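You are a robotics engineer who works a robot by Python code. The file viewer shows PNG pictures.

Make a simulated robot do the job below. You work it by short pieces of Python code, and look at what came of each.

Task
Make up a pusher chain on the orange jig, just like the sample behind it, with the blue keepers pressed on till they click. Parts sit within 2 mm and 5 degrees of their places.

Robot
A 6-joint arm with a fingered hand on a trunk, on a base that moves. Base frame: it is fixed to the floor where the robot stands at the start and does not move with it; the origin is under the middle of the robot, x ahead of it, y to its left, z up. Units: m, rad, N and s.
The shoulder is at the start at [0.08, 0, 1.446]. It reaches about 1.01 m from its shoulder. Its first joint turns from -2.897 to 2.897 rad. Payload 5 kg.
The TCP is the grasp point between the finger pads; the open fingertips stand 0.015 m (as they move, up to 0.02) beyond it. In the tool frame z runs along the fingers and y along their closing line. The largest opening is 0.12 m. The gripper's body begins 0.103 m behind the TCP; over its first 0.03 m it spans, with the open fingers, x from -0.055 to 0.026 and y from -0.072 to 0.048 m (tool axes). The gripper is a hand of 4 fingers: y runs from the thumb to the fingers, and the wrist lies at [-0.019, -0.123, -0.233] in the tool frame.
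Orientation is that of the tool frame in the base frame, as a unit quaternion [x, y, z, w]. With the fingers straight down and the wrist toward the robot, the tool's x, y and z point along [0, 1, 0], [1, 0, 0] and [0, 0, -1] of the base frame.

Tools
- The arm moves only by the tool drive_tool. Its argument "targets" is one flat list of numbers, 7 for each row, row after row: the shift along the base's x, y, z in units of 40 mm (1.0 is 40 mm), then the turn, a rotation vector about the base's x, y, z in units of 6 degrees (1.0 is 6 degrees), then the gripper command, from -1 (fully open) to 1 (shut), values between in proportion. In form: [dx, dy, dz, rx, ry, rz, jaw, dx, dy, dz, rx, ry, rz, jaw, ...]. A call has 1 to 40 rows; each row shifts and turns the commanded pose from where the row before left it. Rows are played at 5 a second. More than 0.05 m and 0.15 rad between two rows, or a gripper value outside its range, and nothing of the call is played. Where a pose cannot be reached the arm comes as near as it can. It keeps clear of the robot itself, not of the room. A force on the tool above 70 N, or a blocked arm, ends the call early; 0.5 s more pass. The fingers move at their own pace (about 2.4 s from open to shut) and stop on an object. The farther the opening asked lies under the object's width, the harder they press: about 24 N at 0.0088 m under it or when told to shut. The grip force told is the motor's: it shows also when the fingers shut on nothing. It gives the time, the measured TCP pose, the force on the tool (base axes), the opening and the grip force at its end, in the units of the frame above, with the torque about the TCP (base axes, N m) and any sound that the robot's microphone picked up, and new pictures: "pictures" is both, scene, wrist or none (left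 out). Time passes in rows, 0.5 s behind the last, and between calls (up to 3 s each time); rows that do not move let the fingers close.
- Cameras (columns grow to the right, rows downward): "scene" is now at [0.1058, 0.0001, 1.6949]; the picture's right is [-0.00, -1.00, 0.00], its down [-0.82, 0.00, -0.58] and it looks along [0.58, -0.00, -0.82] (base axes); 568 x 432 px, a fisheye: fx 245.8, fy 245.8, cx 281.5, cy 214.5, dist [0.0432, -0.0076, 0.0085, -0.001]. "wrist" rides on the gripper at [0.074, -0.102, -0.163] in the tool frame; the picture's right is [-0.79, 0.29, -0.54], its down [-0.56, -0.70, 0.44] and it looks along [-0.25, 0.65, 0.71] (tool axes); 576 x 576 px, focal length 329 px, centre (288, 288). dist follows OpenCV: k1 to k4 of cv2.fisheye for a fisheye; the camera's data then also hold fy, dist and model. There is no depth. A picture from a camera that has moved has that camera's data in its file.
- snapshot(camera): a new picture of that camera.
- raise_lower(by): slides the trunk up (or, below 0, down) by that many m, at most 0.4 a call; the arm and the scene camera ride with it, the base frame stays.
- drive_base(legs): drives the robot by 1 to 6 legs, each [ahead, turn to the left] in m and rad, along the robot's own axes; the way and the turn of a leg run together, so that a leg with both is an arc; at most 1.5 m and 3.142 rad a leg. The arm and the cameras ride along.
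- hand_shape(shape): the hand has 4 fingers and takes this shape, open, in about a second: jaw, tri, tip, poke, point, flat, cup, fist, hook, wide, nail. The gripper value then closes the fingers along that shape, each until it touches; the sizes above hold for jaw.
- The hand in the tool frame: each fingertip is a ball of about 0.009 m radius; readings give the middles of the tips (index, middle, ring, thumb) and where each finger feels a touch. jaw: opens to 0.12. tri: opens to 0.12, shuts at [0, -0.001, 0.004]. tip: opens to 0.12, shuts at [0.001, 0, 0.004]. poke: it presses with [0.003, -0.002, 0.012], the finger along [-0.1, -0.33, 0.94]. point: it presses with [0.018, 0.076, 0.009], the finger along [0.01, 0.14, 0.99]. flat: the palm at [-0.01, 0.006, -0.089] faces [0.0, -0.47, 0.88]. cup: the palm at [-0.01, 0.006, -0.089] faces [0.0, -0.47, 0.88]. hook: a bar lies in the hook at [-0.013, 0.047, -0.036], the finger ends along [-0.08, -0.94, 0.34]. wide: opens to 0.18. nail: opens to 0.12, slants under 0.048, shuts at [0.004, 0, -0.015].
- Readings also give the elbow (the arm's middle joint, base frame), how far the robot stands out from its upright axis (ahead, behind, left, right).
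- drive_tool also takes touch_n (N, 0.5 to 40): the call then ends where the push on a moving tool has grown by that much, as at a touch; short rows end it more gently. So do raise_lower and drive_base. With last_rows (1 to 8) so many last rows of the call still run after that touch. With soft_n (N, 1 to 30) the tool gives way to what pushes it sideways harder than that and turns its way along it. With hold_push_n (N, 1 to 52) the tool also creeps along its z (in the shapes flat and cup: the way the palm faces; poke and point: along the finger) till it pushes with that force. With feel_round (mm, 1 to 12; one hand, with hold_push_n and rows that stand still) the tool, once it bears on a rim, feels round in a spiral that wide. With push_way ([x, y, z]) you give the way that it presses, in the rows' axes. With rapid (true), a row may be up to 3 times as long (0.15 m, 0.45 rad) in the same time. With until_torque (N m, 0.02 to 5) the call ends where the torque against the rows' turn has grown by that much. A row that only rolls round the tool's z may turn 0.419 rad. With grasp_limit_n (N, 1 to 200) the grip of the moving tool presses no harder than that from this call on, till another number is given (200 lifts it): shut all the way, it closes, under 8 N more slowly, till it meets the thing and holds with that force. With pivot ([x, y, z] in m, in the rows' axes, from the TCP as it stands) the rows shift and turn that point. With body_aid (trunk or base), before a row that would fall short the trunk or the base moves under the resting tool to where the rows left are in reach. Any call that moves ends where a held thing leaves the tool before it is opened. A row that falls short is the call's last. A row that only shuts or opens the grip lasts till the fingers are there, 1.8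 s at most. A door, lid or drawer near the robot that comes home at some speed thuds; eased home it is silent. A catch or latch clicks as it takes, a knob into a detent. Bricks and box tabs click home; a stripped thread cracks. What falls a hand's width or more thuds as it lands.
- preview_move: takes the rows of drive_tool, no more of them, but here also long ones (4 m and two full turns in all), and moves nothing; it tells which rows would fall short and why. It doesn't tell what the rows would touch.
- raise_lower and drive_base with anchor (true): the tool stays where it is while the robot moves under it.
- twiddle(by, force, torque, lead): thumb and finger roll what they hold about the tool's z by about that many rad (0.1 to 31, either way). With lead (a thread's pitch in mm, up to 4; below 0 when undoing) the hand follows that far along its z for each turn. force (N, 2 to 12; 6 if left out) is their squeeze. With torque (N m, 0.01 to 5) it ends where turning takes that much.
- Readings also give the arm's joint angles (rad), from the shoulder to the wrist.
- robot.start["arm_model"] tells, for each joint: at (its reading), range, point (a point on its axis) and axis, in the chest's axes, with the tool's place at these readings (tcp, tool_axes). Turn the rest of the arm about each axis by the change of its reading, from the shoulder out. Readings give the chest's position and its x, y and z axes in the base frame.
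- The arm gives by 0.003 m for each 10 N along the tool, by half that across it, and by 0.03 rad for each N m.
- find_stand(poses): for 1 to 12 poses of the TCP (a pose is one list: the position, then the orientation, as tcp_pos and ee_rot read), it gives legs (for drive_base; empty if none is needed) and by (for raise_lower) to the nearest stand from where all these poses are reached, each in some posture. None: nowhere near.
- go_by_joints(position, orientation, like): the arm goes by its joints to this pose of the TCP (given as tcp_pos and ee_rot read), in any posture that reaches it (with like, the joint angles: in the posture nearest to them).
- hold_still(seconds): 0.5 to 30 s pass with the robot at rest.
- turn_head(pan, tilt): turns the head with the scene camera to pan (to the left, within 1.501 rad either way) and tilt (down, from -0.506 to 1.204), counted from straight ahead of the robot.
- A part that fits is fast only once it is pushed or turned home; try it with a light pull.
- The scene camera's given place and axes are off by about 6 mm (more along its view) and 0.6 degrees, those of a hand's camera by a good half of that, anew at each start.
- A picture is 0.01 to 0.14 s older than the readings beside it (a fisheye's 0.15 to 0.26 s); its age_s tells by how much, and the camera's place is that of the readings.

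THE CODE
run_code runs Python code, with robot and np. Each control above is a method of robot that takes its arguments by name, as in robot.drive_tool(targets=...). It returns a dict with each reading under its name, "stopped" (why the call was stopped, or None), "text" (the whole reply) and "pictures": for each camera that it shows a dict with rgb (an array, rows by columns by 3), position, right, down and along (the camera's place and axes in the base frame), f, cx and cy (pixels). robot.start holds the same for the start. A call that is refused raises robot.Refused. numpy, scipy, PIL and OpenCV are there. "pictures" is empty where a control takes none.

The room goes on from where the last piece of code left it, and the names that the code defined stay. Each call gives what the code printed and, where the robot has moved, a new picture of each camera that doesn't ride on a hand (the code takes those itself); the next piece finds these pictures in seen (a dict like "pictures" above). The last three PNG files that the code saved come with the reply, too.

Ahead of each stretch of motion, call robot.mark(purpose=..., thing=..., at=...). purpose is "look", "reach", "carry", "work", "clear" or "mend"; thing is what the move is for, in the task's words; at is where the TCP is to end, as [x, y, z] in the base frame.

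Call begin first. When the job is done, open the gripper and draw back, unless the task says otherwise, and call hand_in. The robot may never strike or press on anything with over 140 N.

Request:
begin()

```text
The code runs in /workdir/runs/start0.
clock: 0.0
tcp_pos: [0.5222, 0.4882, 1.182]
ee_rot: [0.707, 0.707, -0.001, 0.0]
contact_force: [0.5, -0.6, 0.6]
moment: [0.02, 0.03, 0.0]
grip_width: 0.1196
gripper_force: 0.0
shape: jaw
fingertips: [[0.0085, 0.0678, 0.0033], [-0.0141, 0.0688, 0.0052], [-0.0359, 0.0686, -0.0006], [-0.0009, -0.0695, 0.0019]]
joint angles: [-0.97, 0.782, 0.0, 1.642, -0.567, -1.96, 0.627]
elbow: [0.2584, 0.2569, 1.184]
trunk travel left (down, up): [-0.725, 0.115]
robot x, y, heading: [0.0015, 0.0018, -0.001]
stands out: [0.615, 0.296, 0.578, 0.338]
chest position: [0.0008, 0.0003, 1.4462]
chest axes: [[1.0, 0.0, -0.0001], [0.0, 1.0, -0.0002], [0.0001, 0.0002, 1.0]]
head pan, tilt: [-0.003, 0.956]
at 0 s; pictures: scene
```

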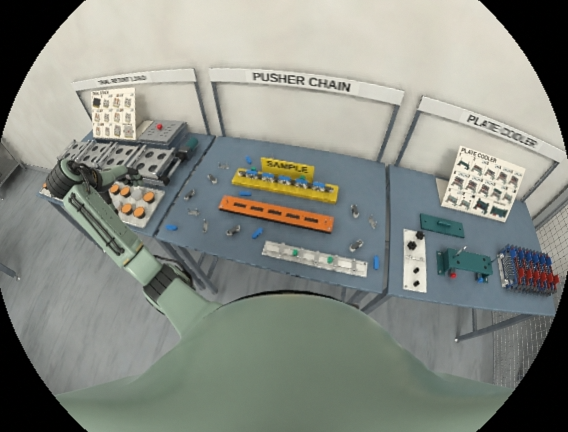

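```python
import numpy as np, cv2
from PIL import Image
s=robot.start
print(s.keys())
print(s['text'])
print(s['arm_model'])
for k,p in s['pictures'].items():
    print(k,{a:b for a,b in p.items() if a!='rgb'})
im=s['pictures']['scene']['rgb']
Image.fromarray(im[130:310,140:420]).resize((1400,900),Image.BICUBIC).save('a.png')
r=robot.snapshot(camera='wrist')
print(r['text'])
p=r['pictures']['wrist']
print({a:b for a,b in p.items() if a!='rgb'})
Image.fromarray(p['rgb']).save('w.png')
```

```text
dict_keys(['stopped', 'text', 'clock', 'tcp_pos', 'ee_rot', 'contact_force', 'moment', 'grip_width', 'gripper_force', 'shape', 'fingertips', 'joint angles', 'elbow', 'trunk travel left (down, up)', 'robot x, y, heading', 'stands out', 'chest position', 'chest axes', 'head pan, tilt', 'pictures', 'arm_model'])
clock: 0.0
tcp_pos: [0.5222, 0.4882, 1.182]
ee_rot: [0.707, 0.707, -0.001, 0.0]
contact_force: [0.5, -0.6, 0.6]
moment: [0.02, 0.03, 0.0]
grip_width: 0.1196
gripper_force: 0.0
shape: jaw
fingertips: [[0.0085, 0.0678, 0.0033], [-0.0141, 0.0688, 0.0052], [-0.0359, 0.0686, -0.0006], [-0.0009, -0.0695, 0.0019]]
joint angles: [-0.97, 0.782, 0.0, 1.642, -0.567, -1.96, 0.627]
elbow: [0.2584, 0.2569, 1.184]
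trunk travel left (down, up): [-0.725, 0.115]
robot x, y, heading: [0.0015, 0.0018, -0.001]
stands out: [0.615, 0.296, 0.578, 0.338]
chest position: [0.0008, 0.0003, 1.4462]
chest axes: [[1.0, 0.0, -0.0001], [0.0, 1.0, -0.0002], [0.0001, 0.0002, 1.0]]
head pan, tilt: [-0.003, 0.956]
{'at': [-0.97058, 0.78243, 0.0, 1.64253, -0.56636, -1.95948, 0.62588], 'range': [[-2.86234, 2.86234], [-1.15192, 2.16421], [0.0, 0.0], [0.03491, 2.56563], [-2.86234, 2.86234], [-2.00713, 2.00713], [-3.00197, 3.00197]], 'point': [[0.0799, -0.0003, 0.1051], [0.0799, -0.0003, 0.0001], [0.1285, 0.0708, -0.0865], [0.2575, 0.2593, -0.2613], [0.3144, 0.3423, -0.2047], [0.4001, 0.4675, -0.0304], [0.4422, 0.4675, -0.0863]], 'axis': [[0.0001, 0.0002, -1.0], [0.8252, -0.5649, 0.0], [0.0, 0.0, 0.0], [0.8252, -0.5649, 0.0], [0.371, 0.5419, 0.7542], [0.4677, -0.8106, 0.3523], [0.6019, 0.0002, -0.7986]], 'slides': [False, False, False, False, False, False, False], 'tcp': [0.523, 0.487, -0.2634], 'tool_axes': [[0.0, 1.0, 0.0002], [1.0, 0.0, 0.0], [0.0, 0.0002, -1.0]]}
scene {'position': array([1.0580e-01, 1.0000e-04, 1.6949e+00]), 'right': array([-3.3e-03, -1.0e+00,  2.0e-04]), 'down': array([-0.8168,  0.0026, -0.5769]), 'along': array([ 0.5769, -0.002 , -0.8168]), 'f': 245.8, 'cx': 281.5, 'cy': 214.5, 'fy': 245.8, 'dist': array([ 0.0432, -0.0076,  0.0085, -0.001 ]), 'model': 'fisheye', 'age_s': 0.156}
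wrist {'position': array([0.4209, 0.5612, 1.3461]), 'right': array([ 0.289 , -0.7894,  0.5418]), 'down': array([-0.6996, -0.5604, -0.4434]), 'along': array([ 0.6535, -0.2509, -0.7141]), 'f': 329.2, 'cx': 288.0, 'cy': 288.0, 'age_s': 0.043}
taken
{'position': array([0.4209, 0.5612, 1.3461]), 'right': array([ 0.289 , -0.7894,  0.5418]), 'down': array([-0.6996, -0.5604, -0.4434]), 'along': array([ 0.6535, -0.2509, -0.7141]), 'f': 329.2, 'cx': 288.0, 'cy': 288.0, 'age_s': 0.043}
at 0 s; pictures: a.png, w.png
```

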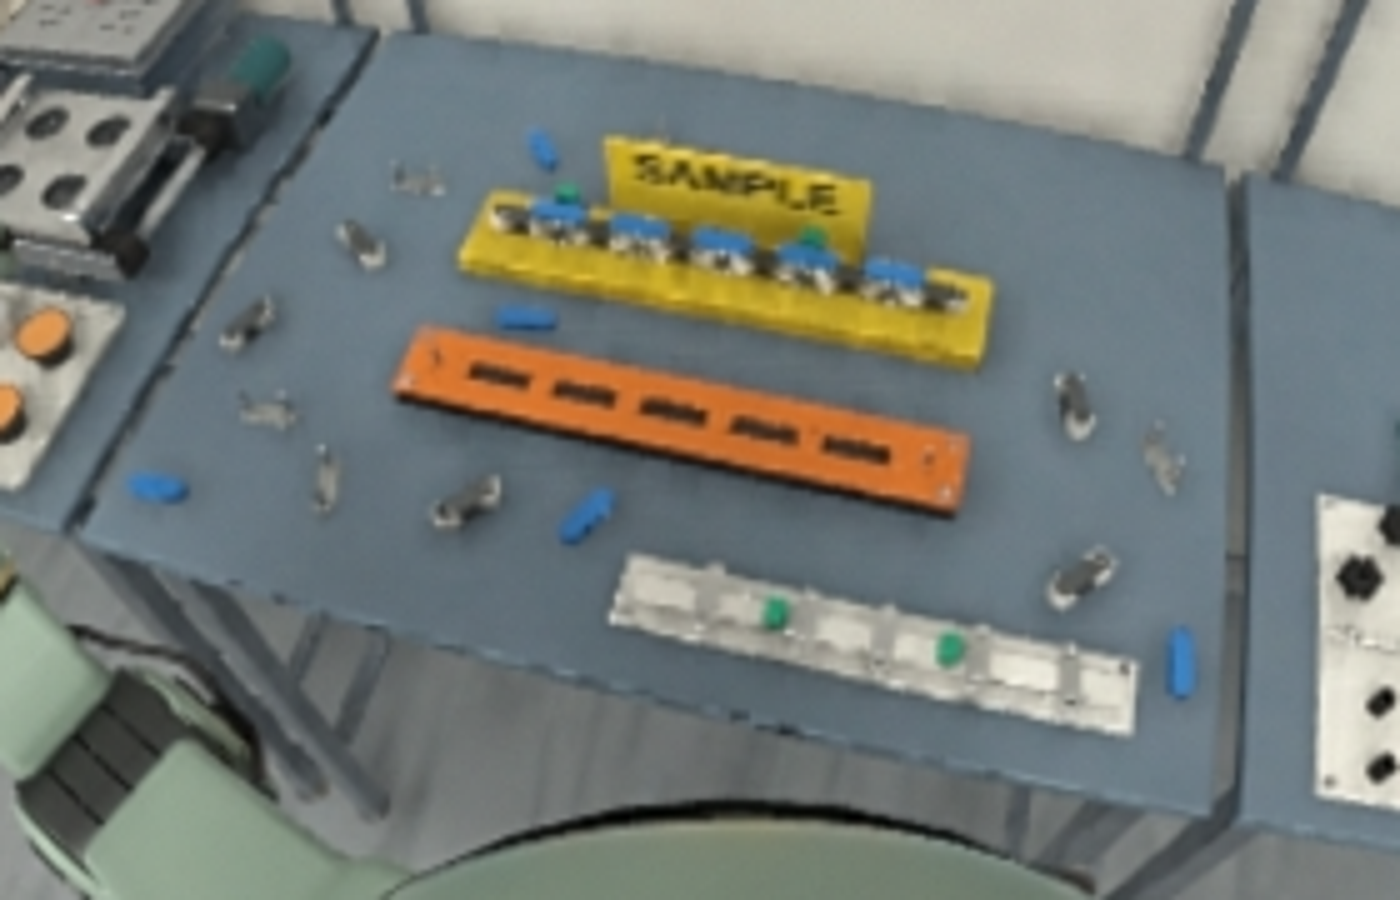

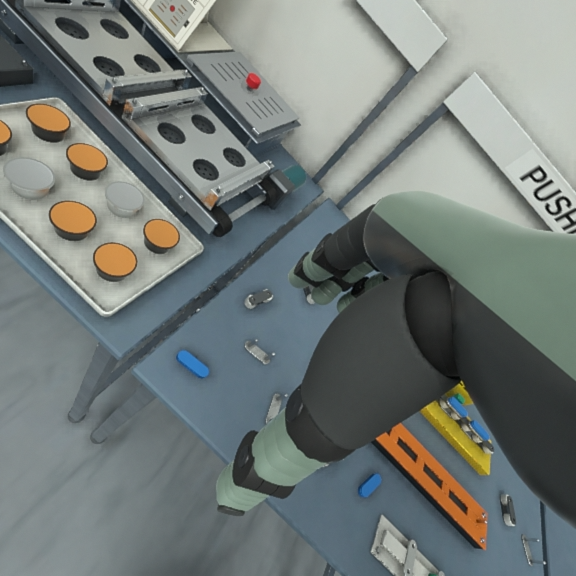

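```python
from scipy.spatial.transform import Rotation as Rot
np.set_printoptions(precision=4,suppress=True,linewidth=160)
def camR(p): return np.stack([p['right'],p['down'],p['along']],1)
def ray(p,uv):
    uv=np.atleast_2d(np.array(uv,float))
    x=(uv[:,0]-p['cx'])/p['f']; y=(uv[:,1]-p['cy'])/p.get('fy',p['f'])
    if p.get('model')=='fisheye':
        td=np.hypot(x,y); t=td.copy(); k=p['dist']
        for i in range(20): t=td/(1+k[0]*t**2+k[1]*t**4+k[2]*t**6+k[3]*t**8)
        sc=np.sin(t)/np.maximum(td,1e-9)
        d=np.stack([x*sc,y*sc,np.cos(t)],1)
    else:
        d=np.stack([x,y,np.ones_like(x)],1)
    d=d@camR(p).T
    return d/np.linalg.norm(d,axis=1,keepdims=True)
def proj(p,P):
    P=np.array(P,float); sh=P.shape[:-1]
    c=(P.reshape(-1,3)-p['position'])@np.linalg.inv(camR(p)).T
    if p.get('model')=='fisheye':
        r=np.hypot(c[:,0],c[:,1]); t=np.arctan2(r,c[:,2]); k=p['dist']
        td=t*(1+k[0]*t**2+k[1]*t**4+k[2]*t**6+k[3]*t**8)
        x=c[:,0]*td/np.maximum(r,1e-9); y=c[:,1]*td/np.maximum(r,1e-9)
    else:
        x=c[:,0]/c[:,2]; y=c[:,1]/c[:,2]
    return np.stack([x*p['f']+p['cx'],y*p.get('fy',p['f'])+p['cy']],1).reshape(sh+(2,))
def onz(p,uv,z):
    d=ray(p,uv); t=(z-p['position'][2])/d[:,2]
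    return (p['position']+d*t[:,None]).squeeze()
def tri(obs):
    A=np.zeros((3,3));b=np.zeros(3)
    for p,uv in obs:
        d=ray(p,uv)[0]; M=np.eye(3)-np.outer(d,d); A+=M;b+=M@p['position']
    X=np.linalg.solve(A,b)
    return X,[ (proj(p,X)-uv).round(2) for p,uv in obs]
def avgshot(cam,n=6):
    ps=[robot.snapshot(camera=cam)['pictures'][cam] for i in range(n)]
    p=dict(ps[-1]); p['rgb']=np.mean([q['rgb'].astype(np.float32) for q in ps],0)
    return p
def u8(a): return np.clip(a,0,255).astype(np.uint8)
def crop(p,x0,y0,x1,y1,sc,name,grid=0):
    a=cv2.resize(u8(p['rgb'])[y0:y1,x0:x1],None,fx=sc,fy=sc,interpolation=cv2.INTER_CUBIC)
    if grid:
        for x in range((x0//grid+1)*grid,x1,grid):
            X=int((x-x0+.5)*sc); cv2.line(a,(X,0),(X,8),(255,0,0),1); cv2.putText(a,str(x),(X-12,22),0,0.4,(255,0,0),1)
        for y in range((y0//grid+1)*grid,y1,grid):
            Y=int((y-y0+.5)*sc); cv2.line(a,(0,Y),(8,Y),(255,0,0),1); cv2.putText(a,str(y),(10,Y+4),0,0.4,(255,0,0),1)
    if name: Image.fromarray(a).save(name)
    return a
def blobs(p,mask,minA=6):
    n,l,st,c=cv2.connectedComponentsWithStats(mask.astype(np.uint8))
    return [(c[i].round(2),st[i,4]) for i in range(1,n) if st[i,4]>=minA]
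def bluemask(p):
    a=p['rgb'].astype(float); return (a[...,2]-a[...,0]>85)&(a[...,2]>a[...,1]+25)
S0=avgshot('scene',10); W0=avgshot('wrist',6)
print(blobs(S0,bluemask(S0))); print(blobs(W0,bluemask(W0)))
crop(S0,140,130,420,310,5,'a.png',20)
crop(W0,150,250,576,576,3,'w.png',20)
```

```text
[(array([248.18, 159.29]), np.int32(17)), (array([251.86, 171.86]), np.int32(21)), (array([267.27, 174.93]), np.int32(15)), (array([284.26, 177.95]), np.int32(19)), (array([301.17, 180.83]), np.int32(18)), (array([318.56, 184.16]), np.int32(25)), (array([244.25, 193.08]), np.int32(24)), (array([170.45, 226.89]), np.int32(38)), (array([257.  , 232.31]), np.int32(39)), (array([512.93, 252.86]), np.int32(14)), (array([375.77, 262.29]), np.int32(52)), (array([480.38, 279.62]), np.int32(13))]
[(array([192.34, 363.67]), np.int32(454)), (array([457.77, 406.26]), np.int32(145)), (array([479.88, 429.69]), np.int32(141)), (array([369.57, 485.28]), np.int32(268))]
at 0 s; pictures: a.png, w.png
```

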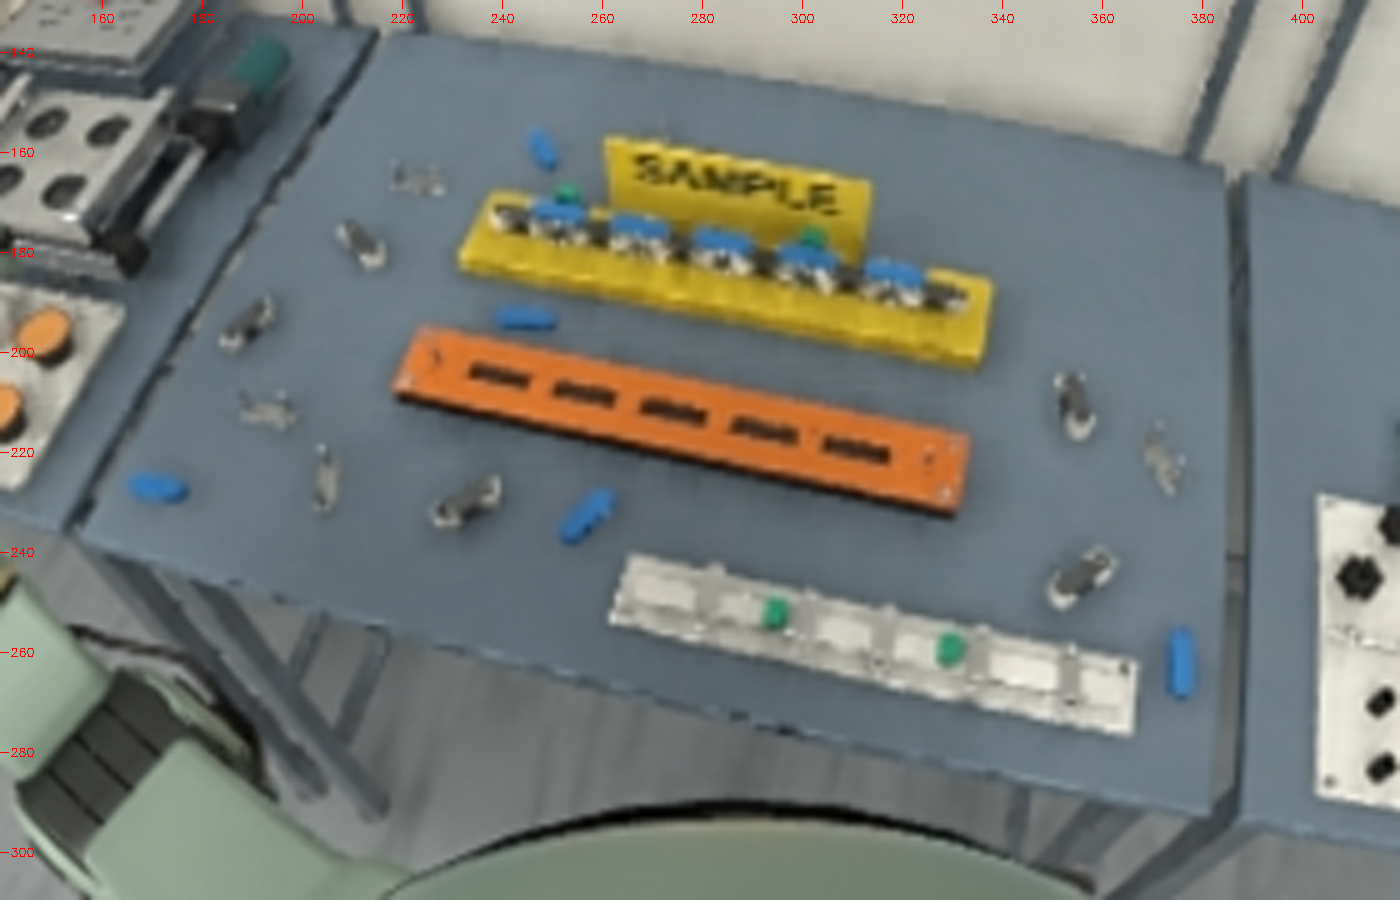

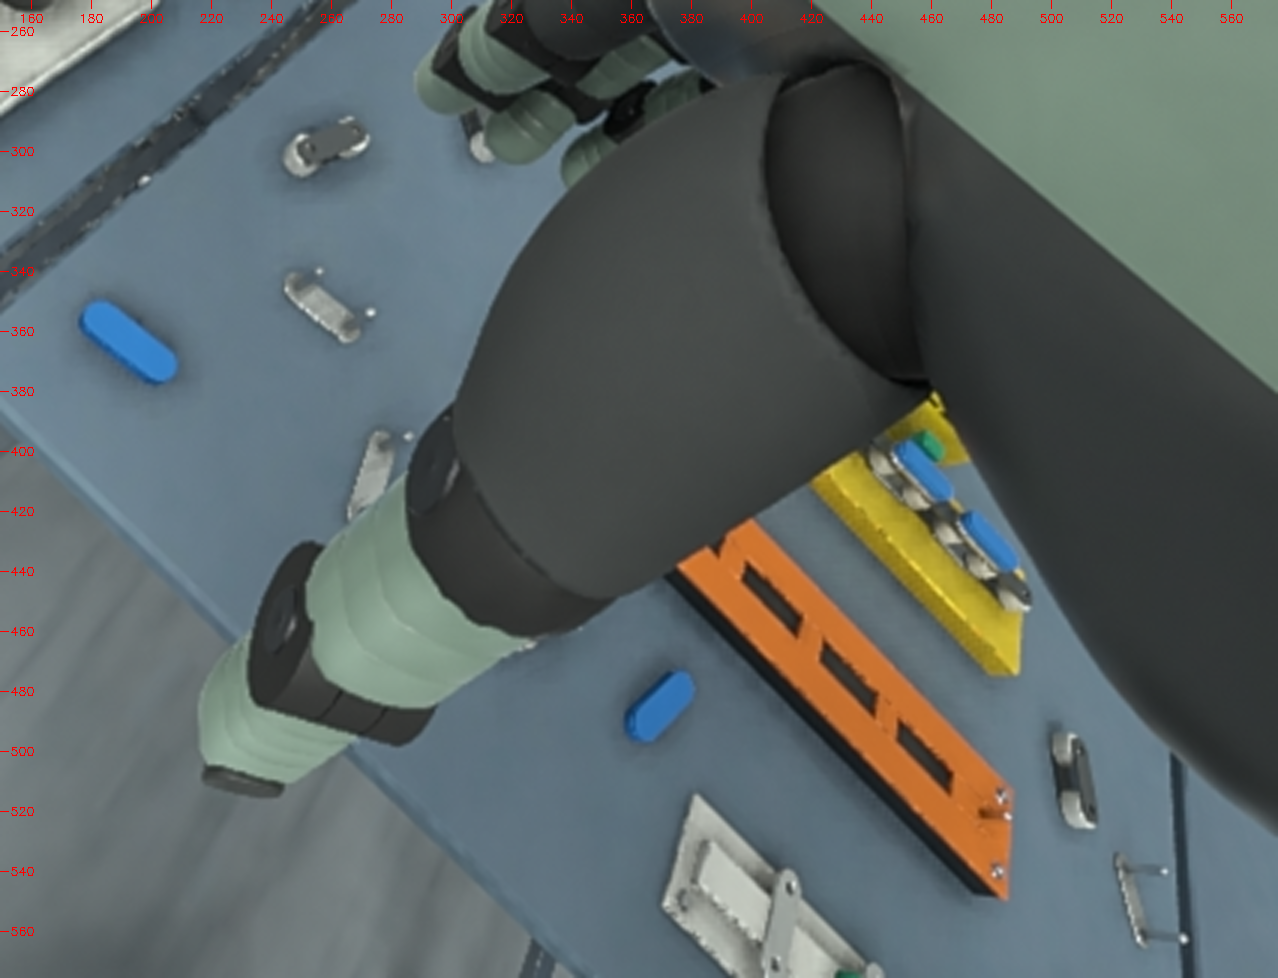

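```python
print(tri([(S0,(170.45,226.89)),(W0,(192.34,363.67))]))
print(tri([(S0,(257,232.31)),(W0,(369.57,485.28))]))
print(tri([(S0,(318.56,184.16)),(W0,(479.88,429.69))]))
print(tri([(S0,(301.17,180.83)),(W0,(457.77,406.26))]))
def top(p,z,x0,x1,y0,y1,res=0.0005,name=None,grid=0.02):
    xs=np.arange(x1,x0,-res); ys=np.arange(y1,y0,-res)
    X,Y=np.meshgrid(xs,ys,indexing='ij')
    uv=proj(p,np.stack([X,Y,np.full_like(X,z)],-1)).astype(np.float32)
    a=u8(cv2.remap(p['rgb'].astype(np.float32),uv[...,0],uv[...,1],cv2.INTER_CUBIC)).copy()
    if grid:
        for x in np.arange(np.ceil(x0/grid)*grid,x1,grid):
            R=int(round((x1-x)/res)); cv2.line(a,(0,R),(8,R),(255,0,0),1); cv2.putText(a,'%.3f'%x,(10,R+4),0,0.35,(255,0,0),1)
        for y in np.arange(np.ceil(y0/grid)*grid,y1,grid):
            C=int(round((y1-y)/res)); cv2.line(a,(C,0),(C,8),(255,0,0),1); cv2.putText(a,'%.2f'%y,(C-14,20),0,0.35,(255,0,0),1)
    if name: Image.fromarray(a).save(name)
    return a
z=tri([(S0,(257,232.31)),(W0,(369.57,485.28))])[0][2]
top(S0,z,0.35,1.1,-0.5,0.55,0.0007,'a.png',0.05);
```

```text
(array([0.6375, 0.4818, 0.8426]), [array([-0.33,  1.1 ]), array([ 2.47, -2.31])])
(array([0.6074, 0.0978, 0.85  ]), [array([-0.34,  1.67]), array([ 2.29, -3.24])])
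(array([ 0.8215, -0.164 ,  0.9011]), [array([-0.02,  1.23]), array([ 1.37, -1.89])])
(array([ 0.8417, -0.0889,  0.9003]), [array([-0.01,  1.18]), array([ 1.33, -1.83])])
at 0 s; pictures: a.png
```

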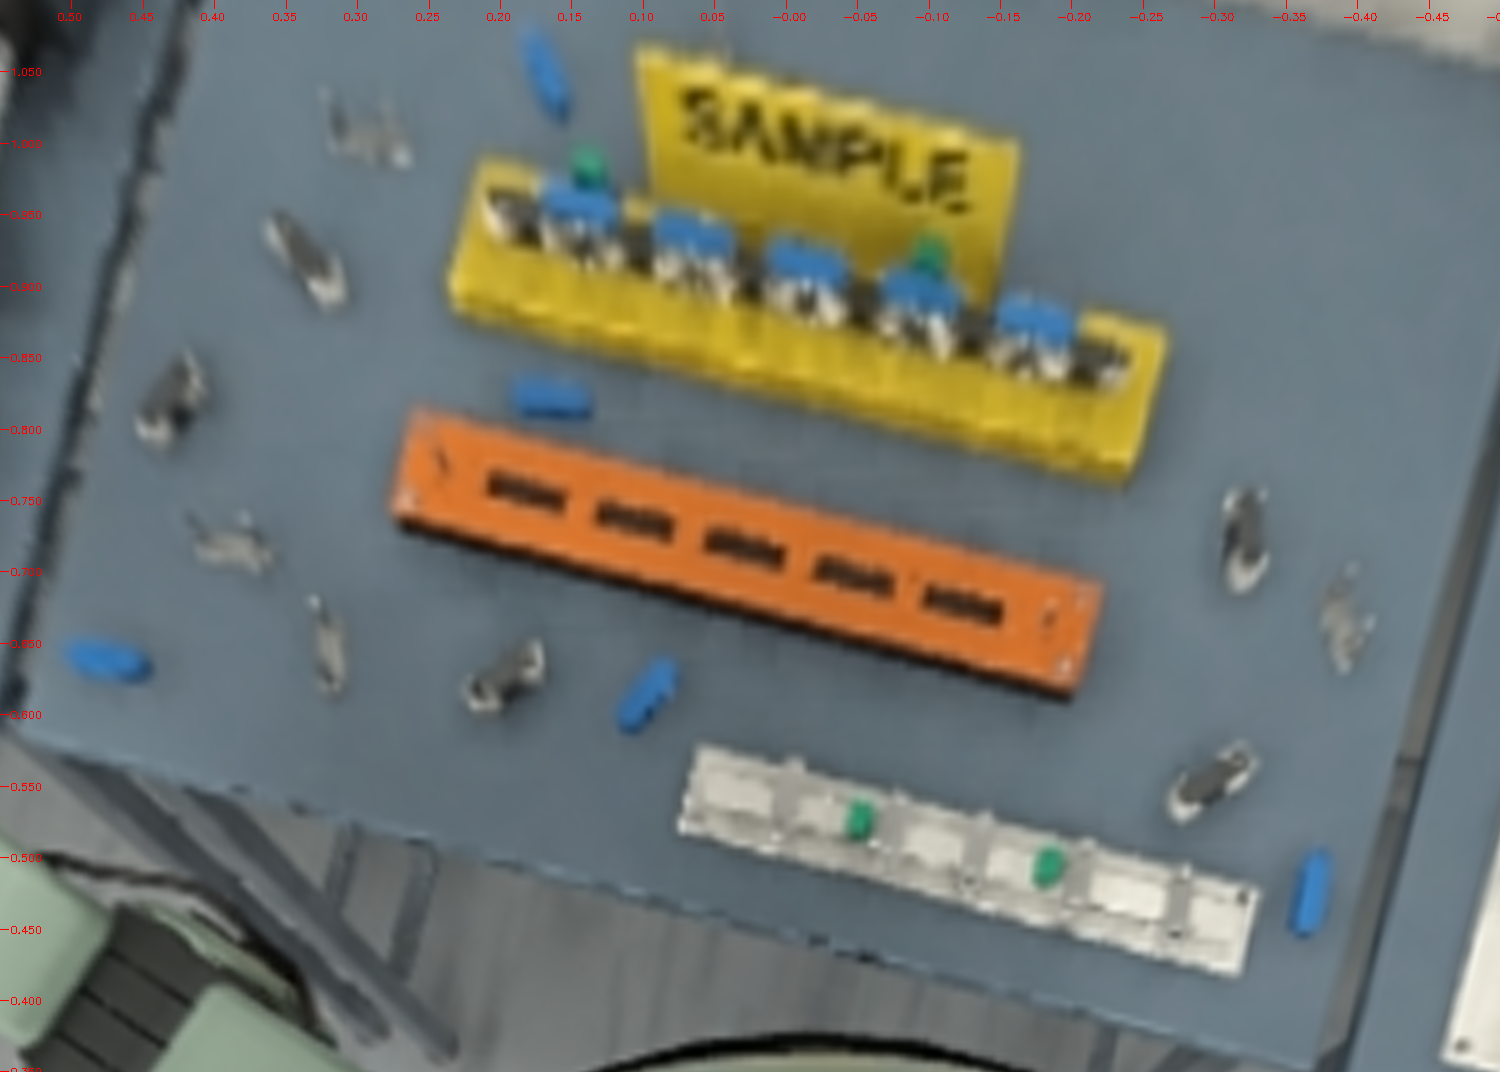

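```python
AM=robot.start['arm_model']
q0=np.array(AM['at']); QR=np.array(AM['range']); AP=np.array(AM['point']); AA=np.array(AM['axis'])
T0=np.eye(4); T0[:3,:3]=np.array(AM['tool_axes']).T; T0[:3,3]=AM['tcp']
JI=[0,1,3,4,5,6]
def fk(q,full=False):
    T=np.eye(4); pts=[]; axs=[]
    for i in JI:
        pts.append(T[:3,:3]@AP[i]+T[:3,3]); a=AA[i]/np.linalg.norm(AA[i]); axs.append(T[:3,:3]@a)
        R=cv2.Rodrigues(a*(q[i]-q0[i]))[0]; M=np.eye(4); M[:3,:3]=R; M[:3,3]=AP[i]-R@AP[i]; T=T@M
    T=T@T0
    return (T,np.array(pts),np.array(axs)) if full else T
def Rdown(yaw,tilt=0):
    c,s=np.cos(yaw),np.sin(yaw)
    R=np.array([[-s,c,0],[c,s,0],[0,0,-1]],float).T
    return R@Rot.from_rotvec([tilt,0,0]).as_matrix()
def ik(P,R,qi,n=60):
    q=np.array(qi,float)
    for it in range(n):
        T,pts,axs=fk(q,True)
        e=np.r_[P-T[:3,3],0.3*cv2.Rodrigues(R@T[:3,:3].T)[0].ravel()]
        if np.linalg.norm(e)<2e-4: break
        J=np.vstack([np.cross(axs,T[:3,3]-pts).T,0.3*axs.T])
        dq=J.T@np.linalg.solve(J@J.T+1e-4*np.eye(6),e); dq*=min(1,0.3/np.abs(dq).max())
        q[JI]+=dq; q=np.clip(q,QR[:,0],QR[:,1])
    return q,np.linalg.norm(e),pts
def ikw(P,yaw,stand,qi=None):
    bx,by,bh,cz=stand
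    Rb=Rot.from_euler('z',bh).as_matrix()
    Pl=Rb.T@(np.array(P)-[bx,by,cz]); R=Rb.T@Rdown(yaw)
    if qi is None: qi=np.array([-np.arctan2(Pl[1],Pl[0]-0.08),1.0,0,1.0,0,-1.0,0])
    q,e,pts=ik(Pl,R,qi)
    return q,e,pts[2][2]+cz
D=np.pi/180
parts0={'p1':(1.0,0.29,70),'p2':(0.715,0.385,75),'p3':(0.64,0.32,10),'p4':(0.655,-0.39,20),'p5':(1.02,0.05,75),
'i1':(0.92,0.335,40),'i2':(0.82,0.43,-30),'i3':(0.625,0.195,-55),'i4':(0.725,-0.32,0),'i5':(0.55,-0.295,-50),
'k1':(1.045,0.165,20),'k2':(0.82,0.165,85),'k3':(0.635,0.475,80),'k4':(0.61,0.098,-35),'k5':(0.475,-0.367,-10),
'o1':(0.54,0,-14),'o5':(0.47,-0.275,-14),'jl':(0.775,0.24,76),'jr':(0.668,-0.183,76)}
for stand in [(0.16,0,0,1.346),(0.16,0.05,0.0,1.30),(0.18,0.0,0,1.40)]:
    print(stand)
    for k,(x,y,a) in parts0.items():
        out=k+': '
        for yaw in (a-90,a+90):
            yaw=(yaw+180)%360-180
            q,e,ez=ikw((x,y,0.85),yaw*D,stand); q2,e2,_=ikw((x,y,0.97),yaw*D,stand,q)
            out+=' | yaw %4d %s'%(yaw,('q=%s ez %.2f up %s'%(q[JI].round(1),ez,'ok' if e2<1e-3 else 'NO')) if e<1e-3 else 'no %.3f'%e)
        print(out)
```

```text
(0.16, 0, 0, 1.346)
p1:  | yaw  -20 no 0.009 | yaw  160 no 0.183
p2:  | yaw  -15 q=[-0.8  0.4  1.5 -0.6 -1.6  1. ] ez 0.99 up ok | yaw  165 no 0.001
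p3:  | yaw  -80 no 0.105 | yaw  100 q=[-0.4  0.3  1.7  0.6 -1.8 -1.1] ez 0.97 up NO
p4:  | yaw  -70 q=[ 0.7  0.2  1.8 -0.3 -1.5  0.5] ez 0.96 up ok | yaw  110 no 0.043
p5:  | yaw  -15 q=[-0.1  0.8  0.9 -0.2 -1.1  0.4] ez 1.09 up ok | yaw  165 no 0.172
i1:  | yaw  -50 no 0.016 | yaw  130 no 0.098
i2:  | yaw -120 no 0.097 | yaw   60 q=[-0.5  0.7  1.1  0.3 -1.2 -0.5] ez 1.05 up ok
i3:  | yaw -145 no 0.297 | yaw   35 q=[-0.4 -0.1  2.2  0.2 -1.5 -0.2] ez 0.94 up ok
i4:  | yaw  -90 q=[ 0.4  0.4  1.6 -0.6 -1.7  1. ] ez 0.98 up ok | yaw   90 no 0.006
i5:  | yaw -140 no 0.080 | yaw   40 no 0.017
k1:  | yaw  -70 no 0.080 | yaw  110 no 0.138
k2:  | yaw   -5 q=[-0.3  0.3  1.7 -0.2 -1.4  0.4] ez 0.97 up ok | yaw  175 no 0.020
k3:  | yaw  -10 q=[-1.1  0.5  1.5 -0.6 -1.7  1.1] ez 1.00 up ok | yaw  170 q=[-0.7  1.1  0.3  0.5 -1.8 -2.2] ez 1.19 up NO
k4:  | yaw -125 no 0.276 | yaw   55 q=[ 0.  -0.1  2.2  0.5 -1.7 -0.8] ez 0.94 up NO
k5:  | yaw -100 q=[ 0.8 -0.   2.1 -0.5 -1.7  0.8] ez 0.94 up NO | yaw   80 no 0.183
o1:  | yaw -104 no 0.172 | yaw   76 no 0.037
o5:  | yaw -104 q=[ 0.6 -0.2  2.3 -0.6 -1.8  1. ] ez 0.94 up NO | yaw   76 no 0.199
jl:  | yaw  -14 q=[-0.5  0.3  1.7 -0.4 -1.5  0.7] ez 0.97 up ok | yaw  166 q=[-0.3  1.   0.4  0.4 -2.  -2.5] ez 1.16 up NO
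jr:  | yaw  -14 q=[ 0.5  0.   2.1  0.2 -1.5 -0.2] ez 0.94 up ok | yaw  166 no 0.247
(0.16, 0.05, 0.0, 1.3)
p1:  | yaw  -20 q=[-0.4  0.9  0.8 -0.5 -1.2  0.8] ez 1.09 up ok | yaw  160 no 0.163
p2:  | yaw  -15 q=[-0.8  0.4  1.8 -0.6 -1.7  0.8] ez 0.94 up ok | yaw  165 no 0.061
p3:  | yaw  -80 no 0.155 | yaw  100 q=[-0.3  0.3  1.8  0.7 -1.9 -1.1] ez 0.92 up NO
p4:  | yaw  -70 q=[ 0.8  0.4  1.8 -0.3 -1.6  0.4] ez 0.93 up ok | yaw  110 no 0.011
p5:  | yaw  -15 q=[-0.   0.8  1.  -0.2 -1.2  0.3] ez 1.04 up ok | yaw  165 no 0.150
i1:  | yaw  -50 q=[-0.6  0.9  0.7 -0.6 -1.6  1.4] ez 1.09 up ok | yaw  130 no 0.073
i2:  | yaw -120 no 0.062 | yaw   60 q=[-0.5  0.6  1.3  0.3 -1.4 -0.5] ez 0.99 up ok
i3:  | yaw -145 no 0.437 | yaw   35 q=[-0.2 -0.1  2.3  0.2 -1.7 -0.3] ez 0.89 up NO
i4:  | yaw  -90 q=[ 0.5  0.4  1.6 -0.6 -1.7  0.9] ez 0.95 up ok | yaw   90 no 0.006
i5:  | yaw -140 no 0.086 | yaw   40 no 0.052
k1:  | yaw  -70 no 0.054 | yaw  110 no 0.118
k2:  | yaw   -5 q=[-0.2  0.3  1.8 -0.2 -1.5  0.3] ez 0.93 up ok | yaw  175 no 0.012
k3:  | yaw  -10 q=[-1.   0.4  1.7 -0.6 -1.8  0.9] ez 0.94 up NO | yaw  170 no 0.053
k4:  | yaw -125 no 0.309 | yaw   55 q=[ 0.2 -0.   2.3  0.6 -1.9 -0.8] ez 0.89 up NO
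k5:  | yaw -100 q=[ 0.9  0.1  2.1 -0.5 -1.8  0.6] ez 0.90 up NO | yaw   80 no 0.204
o1:  | yaw -104 no 0.179 | yaw   76 no 0.119
o5:  | yaw -104 q=[ 0.7 -0.   2.3 -0.6 -1.9  0.8] ez 0.89 up NO | yaw   76 no 0.239
jl:  | yaw  -14 q=[-0.5  0.3  1.9 -0.4 -1.6  0.6] ez 0.92 up ok | yaw  166 no 0.102
jr:  | yaw  -14 q=[ 0.6  0.1  2.1  0.2 -1.6 -0.3] ez 0.90 up ok | yaw  166 no 0.290
(0.18, 0.0, 0, 1.4)
p1:  | yaw  -20 no 0.013 | yaw  160 no 0.182
p2:  | yaw  -15 q=[-0.9  0.4  1.5 -0.6 -1.5  1.1] ez 1.03 up ok | yaw  165 no 0.007
p3:  | yaw  -80 no 0.066 | yaw  100 q=[-0.4  0.2  1.7  0.6 -1.7 -1.2] ez 1.01 up ok
p4:  | yaw  -70 q=[ 0.7  0.2  1.8 -0.3 -1.3  0.5] ez 1.00 up ok | yaw  110 q=[ 0.8  0.9  0.4  0.3 -2.  -2.7] ez 1.19 up NO
p5:  | yaw  -15 q=[-0.1  0.7  0.8 -0.3 -1.   0.4] ez 1.12 up ok | yaw  165 no 0.170
i1:  | yaw  -50 no 0.022 | yaw  130 no 0.099
i2:  | yaw -120 no 0.114 | yaw   60 q=[-0.5  0.6  1.1  0.3 -1.1 -0.6] ez 1.09 up ok
i3:  | yaw -145 no 0.217 | yaw   35 q=[-0.4 -0.2  2.1  0.1 -1.3 -0.2] ez 0.99 up ok
i4:  | yaw  -90 q=[ 0.4  0.3  1.6 -0.6 -1.6  1.1] ez 1.02 up ok | yaw   90 q=[ 0.7  0.8  0.7  0.5 -1.9 -2.2] ez 1.15 up NO
i5:  | yaw -140 no 0.029 | yaw   40 q=[ 1.1  0.2  1.7  0.7 -2.  -1.5] ez 1.01 up NO
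k1:  | yaw  -70 no 0.082 | yaw  110 no 0.129
k2:  | yaw   -5 q=[-0.3  0.2  1.7 -0.3 -1.3  0.4] ez 1.01 up ok | yaw  175 no 0.023
k3:  | yaw  -10 q=[-1.1  0.4  1.4 -0.6 -1.6  1.2] ez 1.04 up ok | yaw  170 no 0.007
k4:  | yaw -125 no 0.210 | yaw   55 q=[ 0.  -0.2  2.1  0.5 -1.6 -0.9] ez 0.99 up ok
k5:  | yaw -100 q=[ 0.8 -0.1  2.1 -0.5 -1.5  0.8] ez 0.99 up ok | yaw   80 no 0.134
o1:  | yaw -104 no 0.113 | yaw   76 q=[ 0.4 -0.2  2.1  0.7 -2.  -1.5] ez 0.99 up NO
o5:  | yaw -104 q=[ 0.6 -0.3  2.2 -0.6 -1.7  1.1] ez 1.00 up ok | yaw   76 no 0.150
jl:  | yaw  -14 q=[-0.6  0.2  1.7 -0.5 -1.4  0.8] ez 1.01 up ok | yaw  166 q=[-0.3  1.   0.3  0.4 -1.9 -2.5] ez 1.21 up NO
jr:  | yaw  -14 q=[ 0.5 -0.1  2.   0.2 -1.3 -0.3] ez 0.99 up ok | yaw  166 no 0.181
at 0 s; pictures: none, as the robot has not moved
```

```python
def quat(R): return Rot.from_matrix(R).as_quat()
def pose(P,yaw): return list(map(float,P))+list(map(float,quat(Rdown(yaw))))
for ps in ([pose((1.045,0.165,0.85),-50*D),pose((1.0,0.29,0.85),-20*D)],[pose((1.045,0.165,0.85),-70*D),pose((0.47,-0.275,0.86),-104*D),pose((0.54,0,0.86),-104*D)],[pose((1.15,0.0,0.85),-14*D)]):
    print(robot.find_stand(poses=ps)['text'])
import time; t=time.time()
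for bx,by in [(0.12,0.1),(0.18,0.1),(0.2,0.16),(0.24,0.1),(0.2,0.0),(0.26,0.0)]:
    out=''
    for k,(x,y,a) in parts0.items():
        okz=[]
        for cz in (1.25,1.35,1.45,1.55):
            for yaw in (a-90,a+90):
                q,e,ez=ikw((x,y,0.85),yaw*D,(bx,by,0,cz))
                if e<1e-3 and ez>0.93:
                    q2,e2,_=ikw((x,y,0.93),yaw*D,(bx,by,0,cz),q)
                    if e2<1e-3: okz.append(int(round((cz-1.25)*10))); break
        out+=' %s:%s'%(k,''.join(map(str,okz)) or '--')
    print(bx,by,out)
print(time.time()-t)
```

```text
legs: [[0.0, 0.197], [0.3824, 0.0], [0.0, -0.197]]
by: -0.1
legs: [[0.0, 0.166], [0.4562, 0.0], [0.0, -0.166]]
by: 0.0
legs: [[0.0, 0.197], [0.3824, 0.0], [0.0, -0.197]]
by: -0.2
0.12 0.1  p1:0 p2:123 p3:23 p4:123 p5:01 i1:01 i2:012 i3:123 i4:0123 i5:23 k1:-- k2:123 k3:123 k4:23 k5:123 o1:3 o5:123 jl:123 jr:123
0.18 0.1  p1:012 p2:123 p3:23 p4:123 p5:012 i1:012 i2:123 i3:123 i4:123 i5:23 k1:-- k2:123 k3:123 k4:23 k5:123 o1:3 o5:123 jl:123 jr:123
0.2 0.16  p1:012 p2:123 p3:23 p4:123 p5:012 i1:012 i2:123 i3:123 i4:123 i5:23 k1:0 k2:123 k3:123 k4:23 k5:123 o1:23 o5:123 jl:123 jr:123
0.24 0.1  p1:012 p2:123 p3:23 p4:123 p5:0123 i1:12 i2:123 i3:23 i4:123 i5:23 k1:01 k2:123 k3:123 k4:23 k5:123 o1:3 o5:123 jl:123 jr:123
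0.2 0.0  p1:01 p2:123 p3:123 p4:123 p5:012 i1:01 i2:0123 i3:123 i4:123 i5:3 k1:-- k2:123 k3:123 k4:123 k5:123 o1:3 o5:123 jl:123 jr:123
0.26 0.0  p1:012 p2:123 p3:123 p4:123 p5:123 i1:012 i2:123 i3:23 i4:123 i5:3 k1:01 k2:123 k3:123 k4:23 k5:123 o1:3 o5:23 jl:123 jr:123
11.609784364700317
at 0 s; pictures: scene
```

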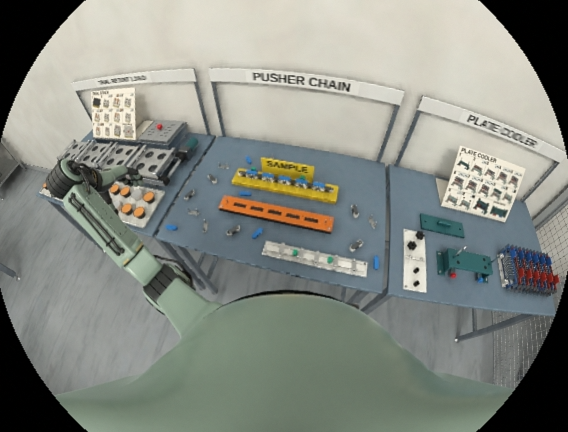

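```python
robot.mark(purpose='reach',thing='chain parts on the bench',at=[0.66,0.58,1.182])
r=robot.drive_base(legs=[[0.21,0.15]])
print(r['text'])
S1=avgshot('scene',4)
crop(S1,150,130,470,330,4,'a.png',20);
```

```text
clock: 2.1
tcp_pos: [0.6517, 0.5765, 1.1806]
ee_rot: [0.651, 0.759, 0.0, 0.0]
contact_force: [0.4, -0.1, -0.2]
moment: [0.03, 0.03, 0.01]
grip_width: 0.1199
gripper_force: 0.1
shape: jaw
fingertips: [[0.0085, 0.0678, 0.0033], [-0.0141, 0.0688, 0.0052], [-0.0359, 0.0686, -0.0006], [-0.0009, -0.0695, 0.0019]]
joint angles: [-0.97, 0.782, 0.0, 1.642, -0.567, -1.96, 0.627]
elbow: [0.4241, 0.3134, 1.1834]
trunk travel left (down, up): [-0.725, 0.115]
robot x, y, heading: [0.2089, 0.0163, 0.149]
stands out: [0.616, 0.296, 0.579, 0.338]
chest position: [0.2097, 0.0168, 1.4458]
chest axes: [[0.9883, 0.1525, -0.0011], [-0.1525, 0.9883, -0.0002], [0.0011, 0.0004, 1.0]]
head pan, tilt: [-0.003, 0.956]
at 2 s; pictures: scene, a.png
```

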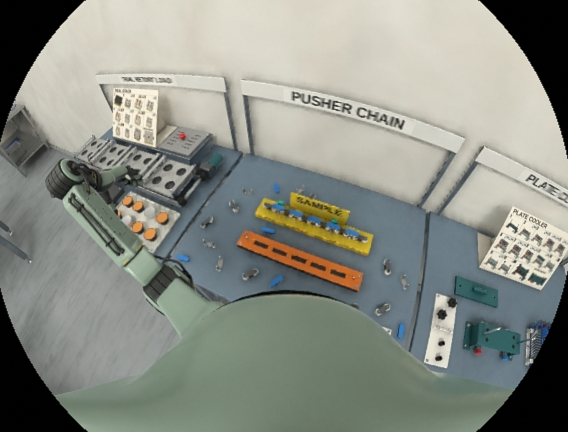

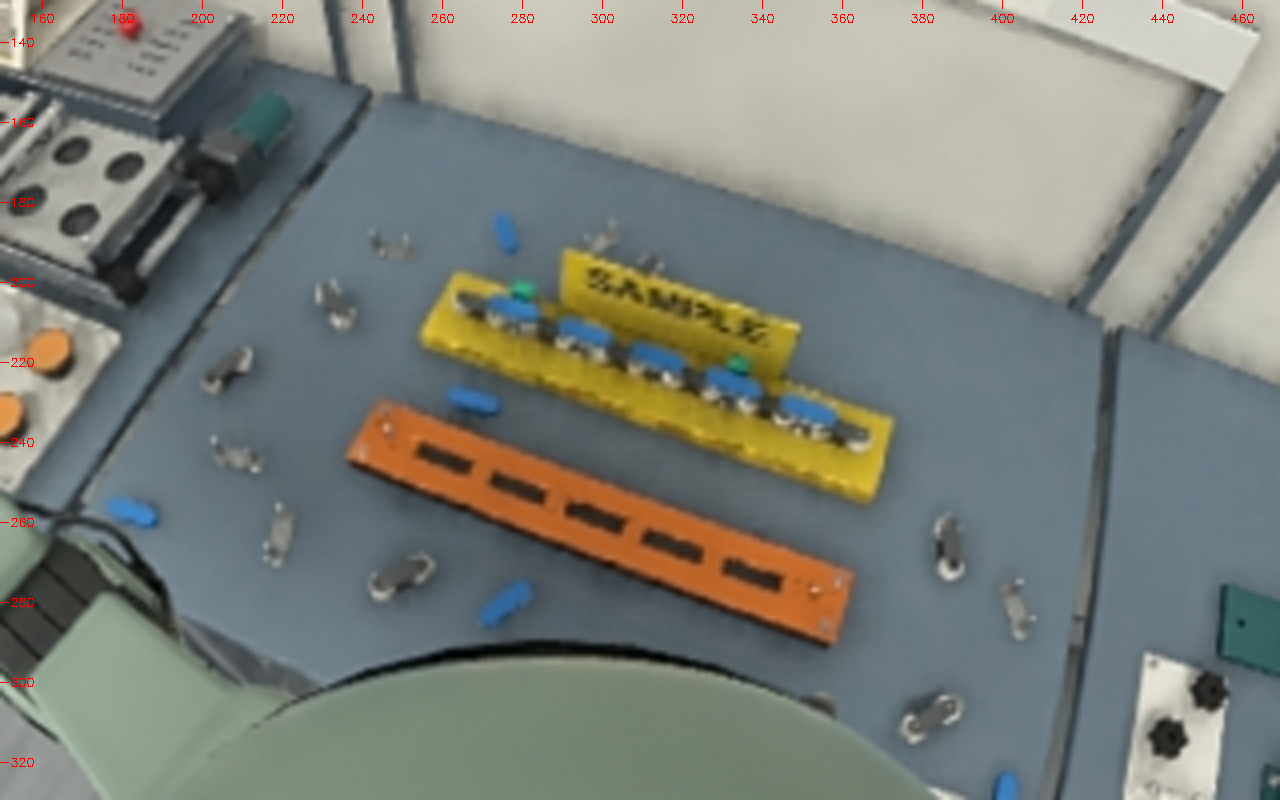

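```python
ST={'r':r,'jaw':-1.0}
LOG=[]
def cur():
    r=ST['r']; return np.array(r['tcp_pos']),Rot.from_quat(r['ee_rot'])
def yawof(R):
    m=R.as_matrix() if hasattr(R,'as_matrix') else R
    return np.arctan2(m[1,1]-m[0,0],m[0,1]+m[1,0])
def jw(w): return float(np.clip(1-w/0.06,-1,1))
def brief(r,extra=()):
    R=Rot.from_quat(r['ee_rot'])
    print('t',r['clock'],'tcp',np.array(r['tcp_pos']),'yaw %.1f'%(yawof(R)/D),'z_t',R.as_matrix()[:,2].round(3),'F',r['contact_force'],'w',r['grip_width'],'gf',r['gripper_force'],'stop:',r['stopped'])
    known=('clock','tcp_pos','ee_rot','contact_force','moment','grip_width','gripper_force','shape','fingertips','joint angles','elbow','trunk travel','robot x','stands out','chest','head pan')
    for l in r['text'].split('\n'):
        if not l.startswith(known) or l.startswith(tuple(extra) or ('~',)): print('   ',l)
def mkrows(wps,v=0.04,wv=0.12,blend=0.03,jaw=None,jaw_from=0.0,acc=3):
    """wps: list of (P, R or yaw or None); a rounded path from the present pose"""
    P0,R0=cur(); Ps=[P0];Rs=[R0]
    for P,R in wps:
        Ps.append(np.array(P,float))
        Rs.append(Rs[-1] if R is None else (Rot.from_matrix(Rdown(R)) if np.isscalar(R) else R))
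    seg=[max(np.linalg.norm(Ps[i+1]-Ps[i])/v,(Rs[i+1]*Rs[i].inv()).magnitude()/wv,1e-6) for i in range(len(Ps)-1)]
    S=np.r_[0,np.cumsum(seg)]; N=1500; s=np.linspace(0,S[-1],N)
    PP=np.stack([np.interp(s,S,np.array(Ps)[:,k]) for k in range(3)],1)
    rv=np.array([(R*R0.inv()).as_rotvec() for R in Rs])
    for i in range(1,len(rv)):
        n=np.linalg.norm(rv[i])
        if n>1e-6:
            alt=rv[i]*(n-2*np.pi)/n
            if np.linalg.norm(alt-rv[i-1])<np.linalg.norm(rv[i]-rv[i-1]): rv[i]=alt
    RV=np.stack([np.interp(s,S,rv[:,k]) for k in range(3)],1)
    h=int(min(N//2-2,blend/v/S[-1]*N))
    if h>1 and len(Ps)>2:
        k=np.hanning(2*h+1); k/=k.sum()
        def sm(A):
            E=np.vstack([2*A[0]-A[h:0:-1],A,2*A[-1]-A[-2:-h-2:-1]])
            return np.stack([np.convolve(E[:,c],k,'valid') for c in range(3)],1)
        PP=sm(PP);RV=sm(RV)
    n=1
    while True:
        sp=np.minimum(np.minimum(np.arange(1,n+1),np.arange(n,0,-1))/acc,1.0)
        if sp.sum()>=S[-1]-1e-9: break
        n+=1
    u=np.r_[0,np.cumsum(sp)]/sp.sum()*S[-1]
    p=np.stack([np.interp(u,s,PP[:,k]) for k in range(3)],1); q=Rot.from_rotvec(np.stack([np.interp(u,s,RV[:,k]) for k in range(3)],1))
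    rows=[]
    for i in range(n):
        j=ST['jaw'] if (jaw is None or i<jaw_from*n) else jaw
        rows.append(list((p[i+1]-p[i])/0.04)+list((q[i+1]*q[i].inv()).as_rotvec()/(6*D))+[j])
    return rows
def play(rows,quiet=False,extra=(),**kw):
    assert len(rows)<=40,len(rows)
    r=robot.drive_tool(targets=[float(x) for row in rows for x in row],**kw)
    ST['r']=r; ST['jaw']=rows[-1][6]; LOG.append({k:v for k,v in r.items() if k!='pictures'})
    if not quiet: brief(r,extra)
    return r
def prev(rows): print(robot.preview_move(targets=[float(x) for row in rows for x in row])['text'])
SH={}
def shot(name,n=3,save=True):
    p=avgshot('wrist',n); P,R=cur(); p['tcp']=P; p['R']=R.as_matrix(); p['w']=ST['r']['grip_width']; p['tips']=np.array(ST['r']['fingertips']); SH[name]=p
    if save: crop(p,0,0,576,576,2,'w.png',50)
    return p
YJ=-14.2*D
robot.mark(purpose='look',thing='sample and orange jig',at=[0.80,0.06,0.99])
ST['r']=robot.hand_shape(shape='nail'); brief(ST['r'],('fingertips',))
rows=mkrows([((0.80,0.06,0.99),YJ)],jaw=jw(0.032)); print(len(rows)); prev(rows)
```

```text
t 3.0 tcp [0.6515 0.5771 1.1824] yaw 8.8 z_t [ 0.001  0.002 -1.   ] F [-0.7, -0.3, -0.5] w 0.1131 gf 0.1 stop: None
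    fingertips: [[0.0006, 0.0678, 0.0028], [-0.0119, -0.004, -0.0518], [-0.0329, -0.0082, -0.063], [-0.0004, -0.0704, 0.0017]]
17
every row is in reach
fingertips at the last pose, as now bent (base frame): [[0.865, 0.043, 0.987], [0.792, 0.049, 1.043], [0.783, 0.029, 1.054], [0.731, 0.077, 0.988]]
at 3 s; pictures: scene
```

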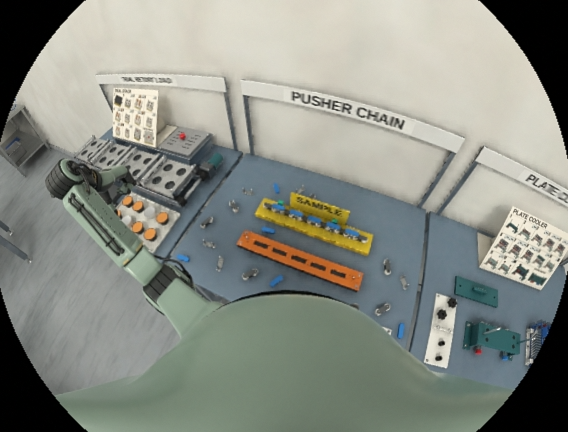

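```python
rows=mkrows([((0.745,0.30,1.03),-5*D)],jaw=jw(0.032))
r=play(rows,extra=('fingertips','joint','chest pos'))
p=shot('L1'); print({a:b for a,b in p.items() if a!='rgb'})
```

```text
t 7.8 tcp [0.7431 0.3011 1.0312] yaw -4.9 z_t [-0.001  0.004 -1.   ] F [-0.7, -0.4, 0.4] w 0.0314 gf 0.0 stop: None
    fingertips: [[0.0043, 0.0246, -0.0152], [-0.0108, -0.0042, -0.0569], [-0.034, -0.0088, -0.0651], [0.0029, -0.0256, -0.0166]]
    joint angles: [-0.513, 0.272, 0.0, 2.035, -0.431, -1.784, 0.545]
    joints allow a turn about the tool's z of: [0.524, -1.92]
    chest position: [0.2092, 0.0156, 1.4472]
{'position': array([0.649 , 0.3811, 1.1933]), 'right': array([ 0.222 , -0.8117,  0.5403]), 'down': array([-0.7445, -0.4989, -0.4437]), 'along': array([ 0.6297, -0.3037, -0.715 ]), 'f': 329.2, 'cx': 288.0, 'cy': 288.0, 'age_s': 0.033, 'tcp': array([0.7431, 0.3011, 1.0312]), 'R': array([[ 0.0862,  0.9963, -0.0012],
       [ 0.9963, -0.0862,  0.0043],
       [ 0.0042, -0.0016, -1.    ]]), 'w': 0.0314, 'tips': array([[ 0.0043,  0.0246, -0.0152],
       [-0.0108, -0.0042, -0.0569],
       [-0.034 , -0.0088, -0.0651],
       [ 0.0029, -0.0256, -0.0166]])}
at 8 s; pictures: scene, w.png
```

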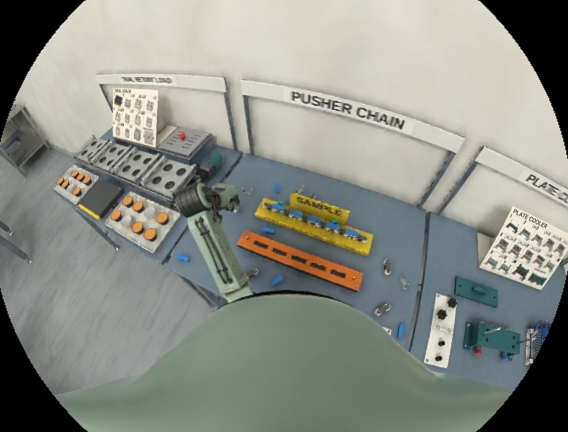

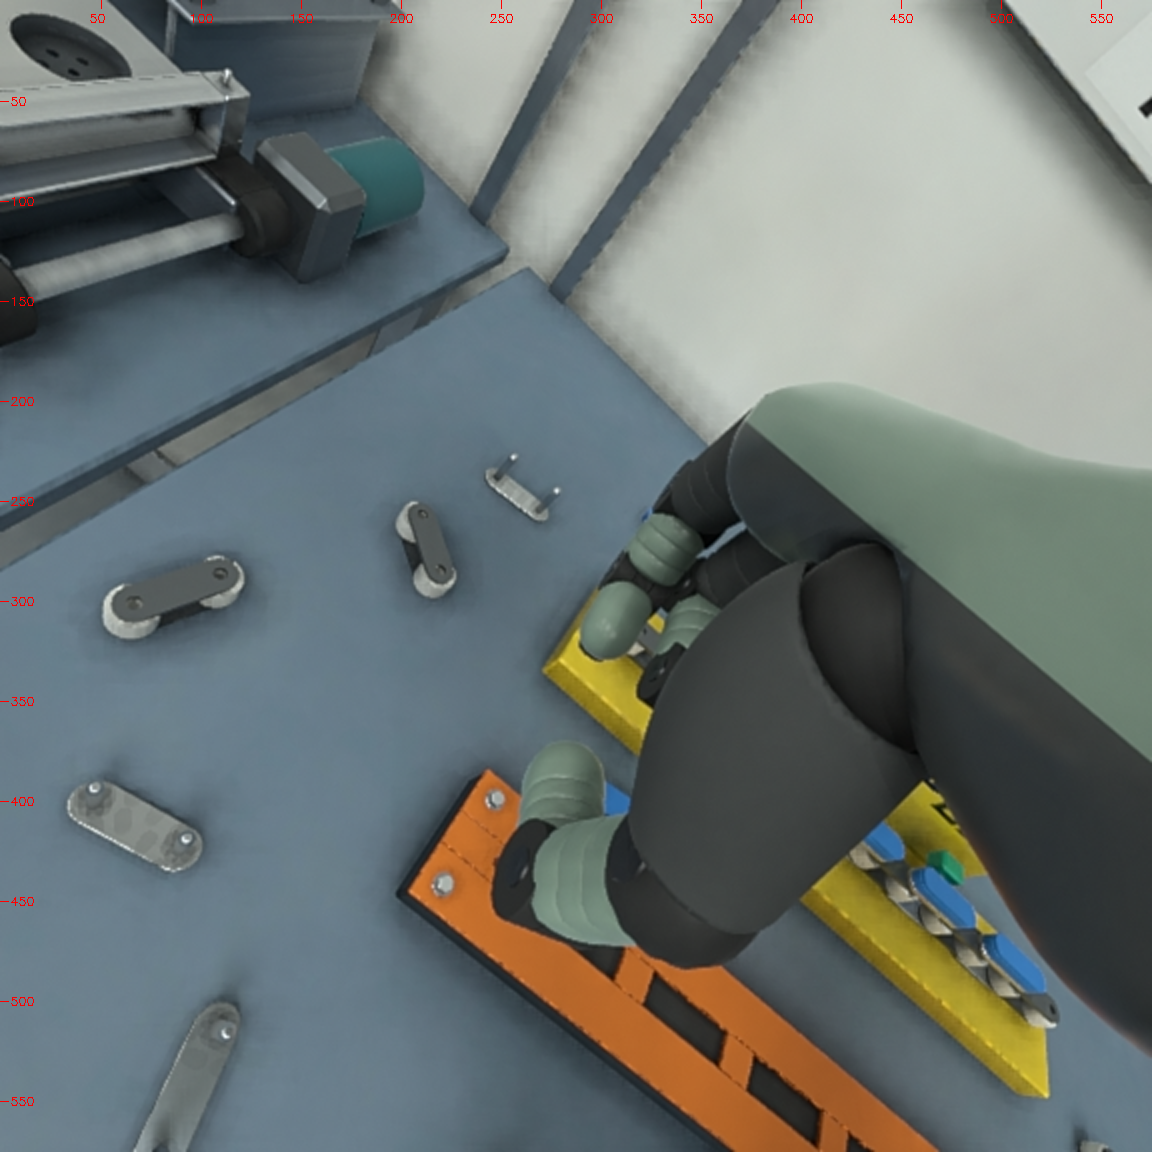

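```python
rows=mkrows([((0.79,0.0,0.985),YJ)])
r=play(rows,extra=('joint',))
p=shot('L2',5)
```

```text
t 10.2 tcp [ 0.7915 -0.0004  0.982 ] yaw -14.2 z_t [-0.004 -0.001 -1.   ] F [0.0, 0.3, -0.2] w 0.0316 gf 0.0 stop: None
    joint angles: [0.201, 0.115, 0.0, 2.089, -0.12, -1.574, 0.161]
    joints allow a turn about the tool's z of: [1.047, -1.571]
at 10 s; pictures: scene, w.png
```

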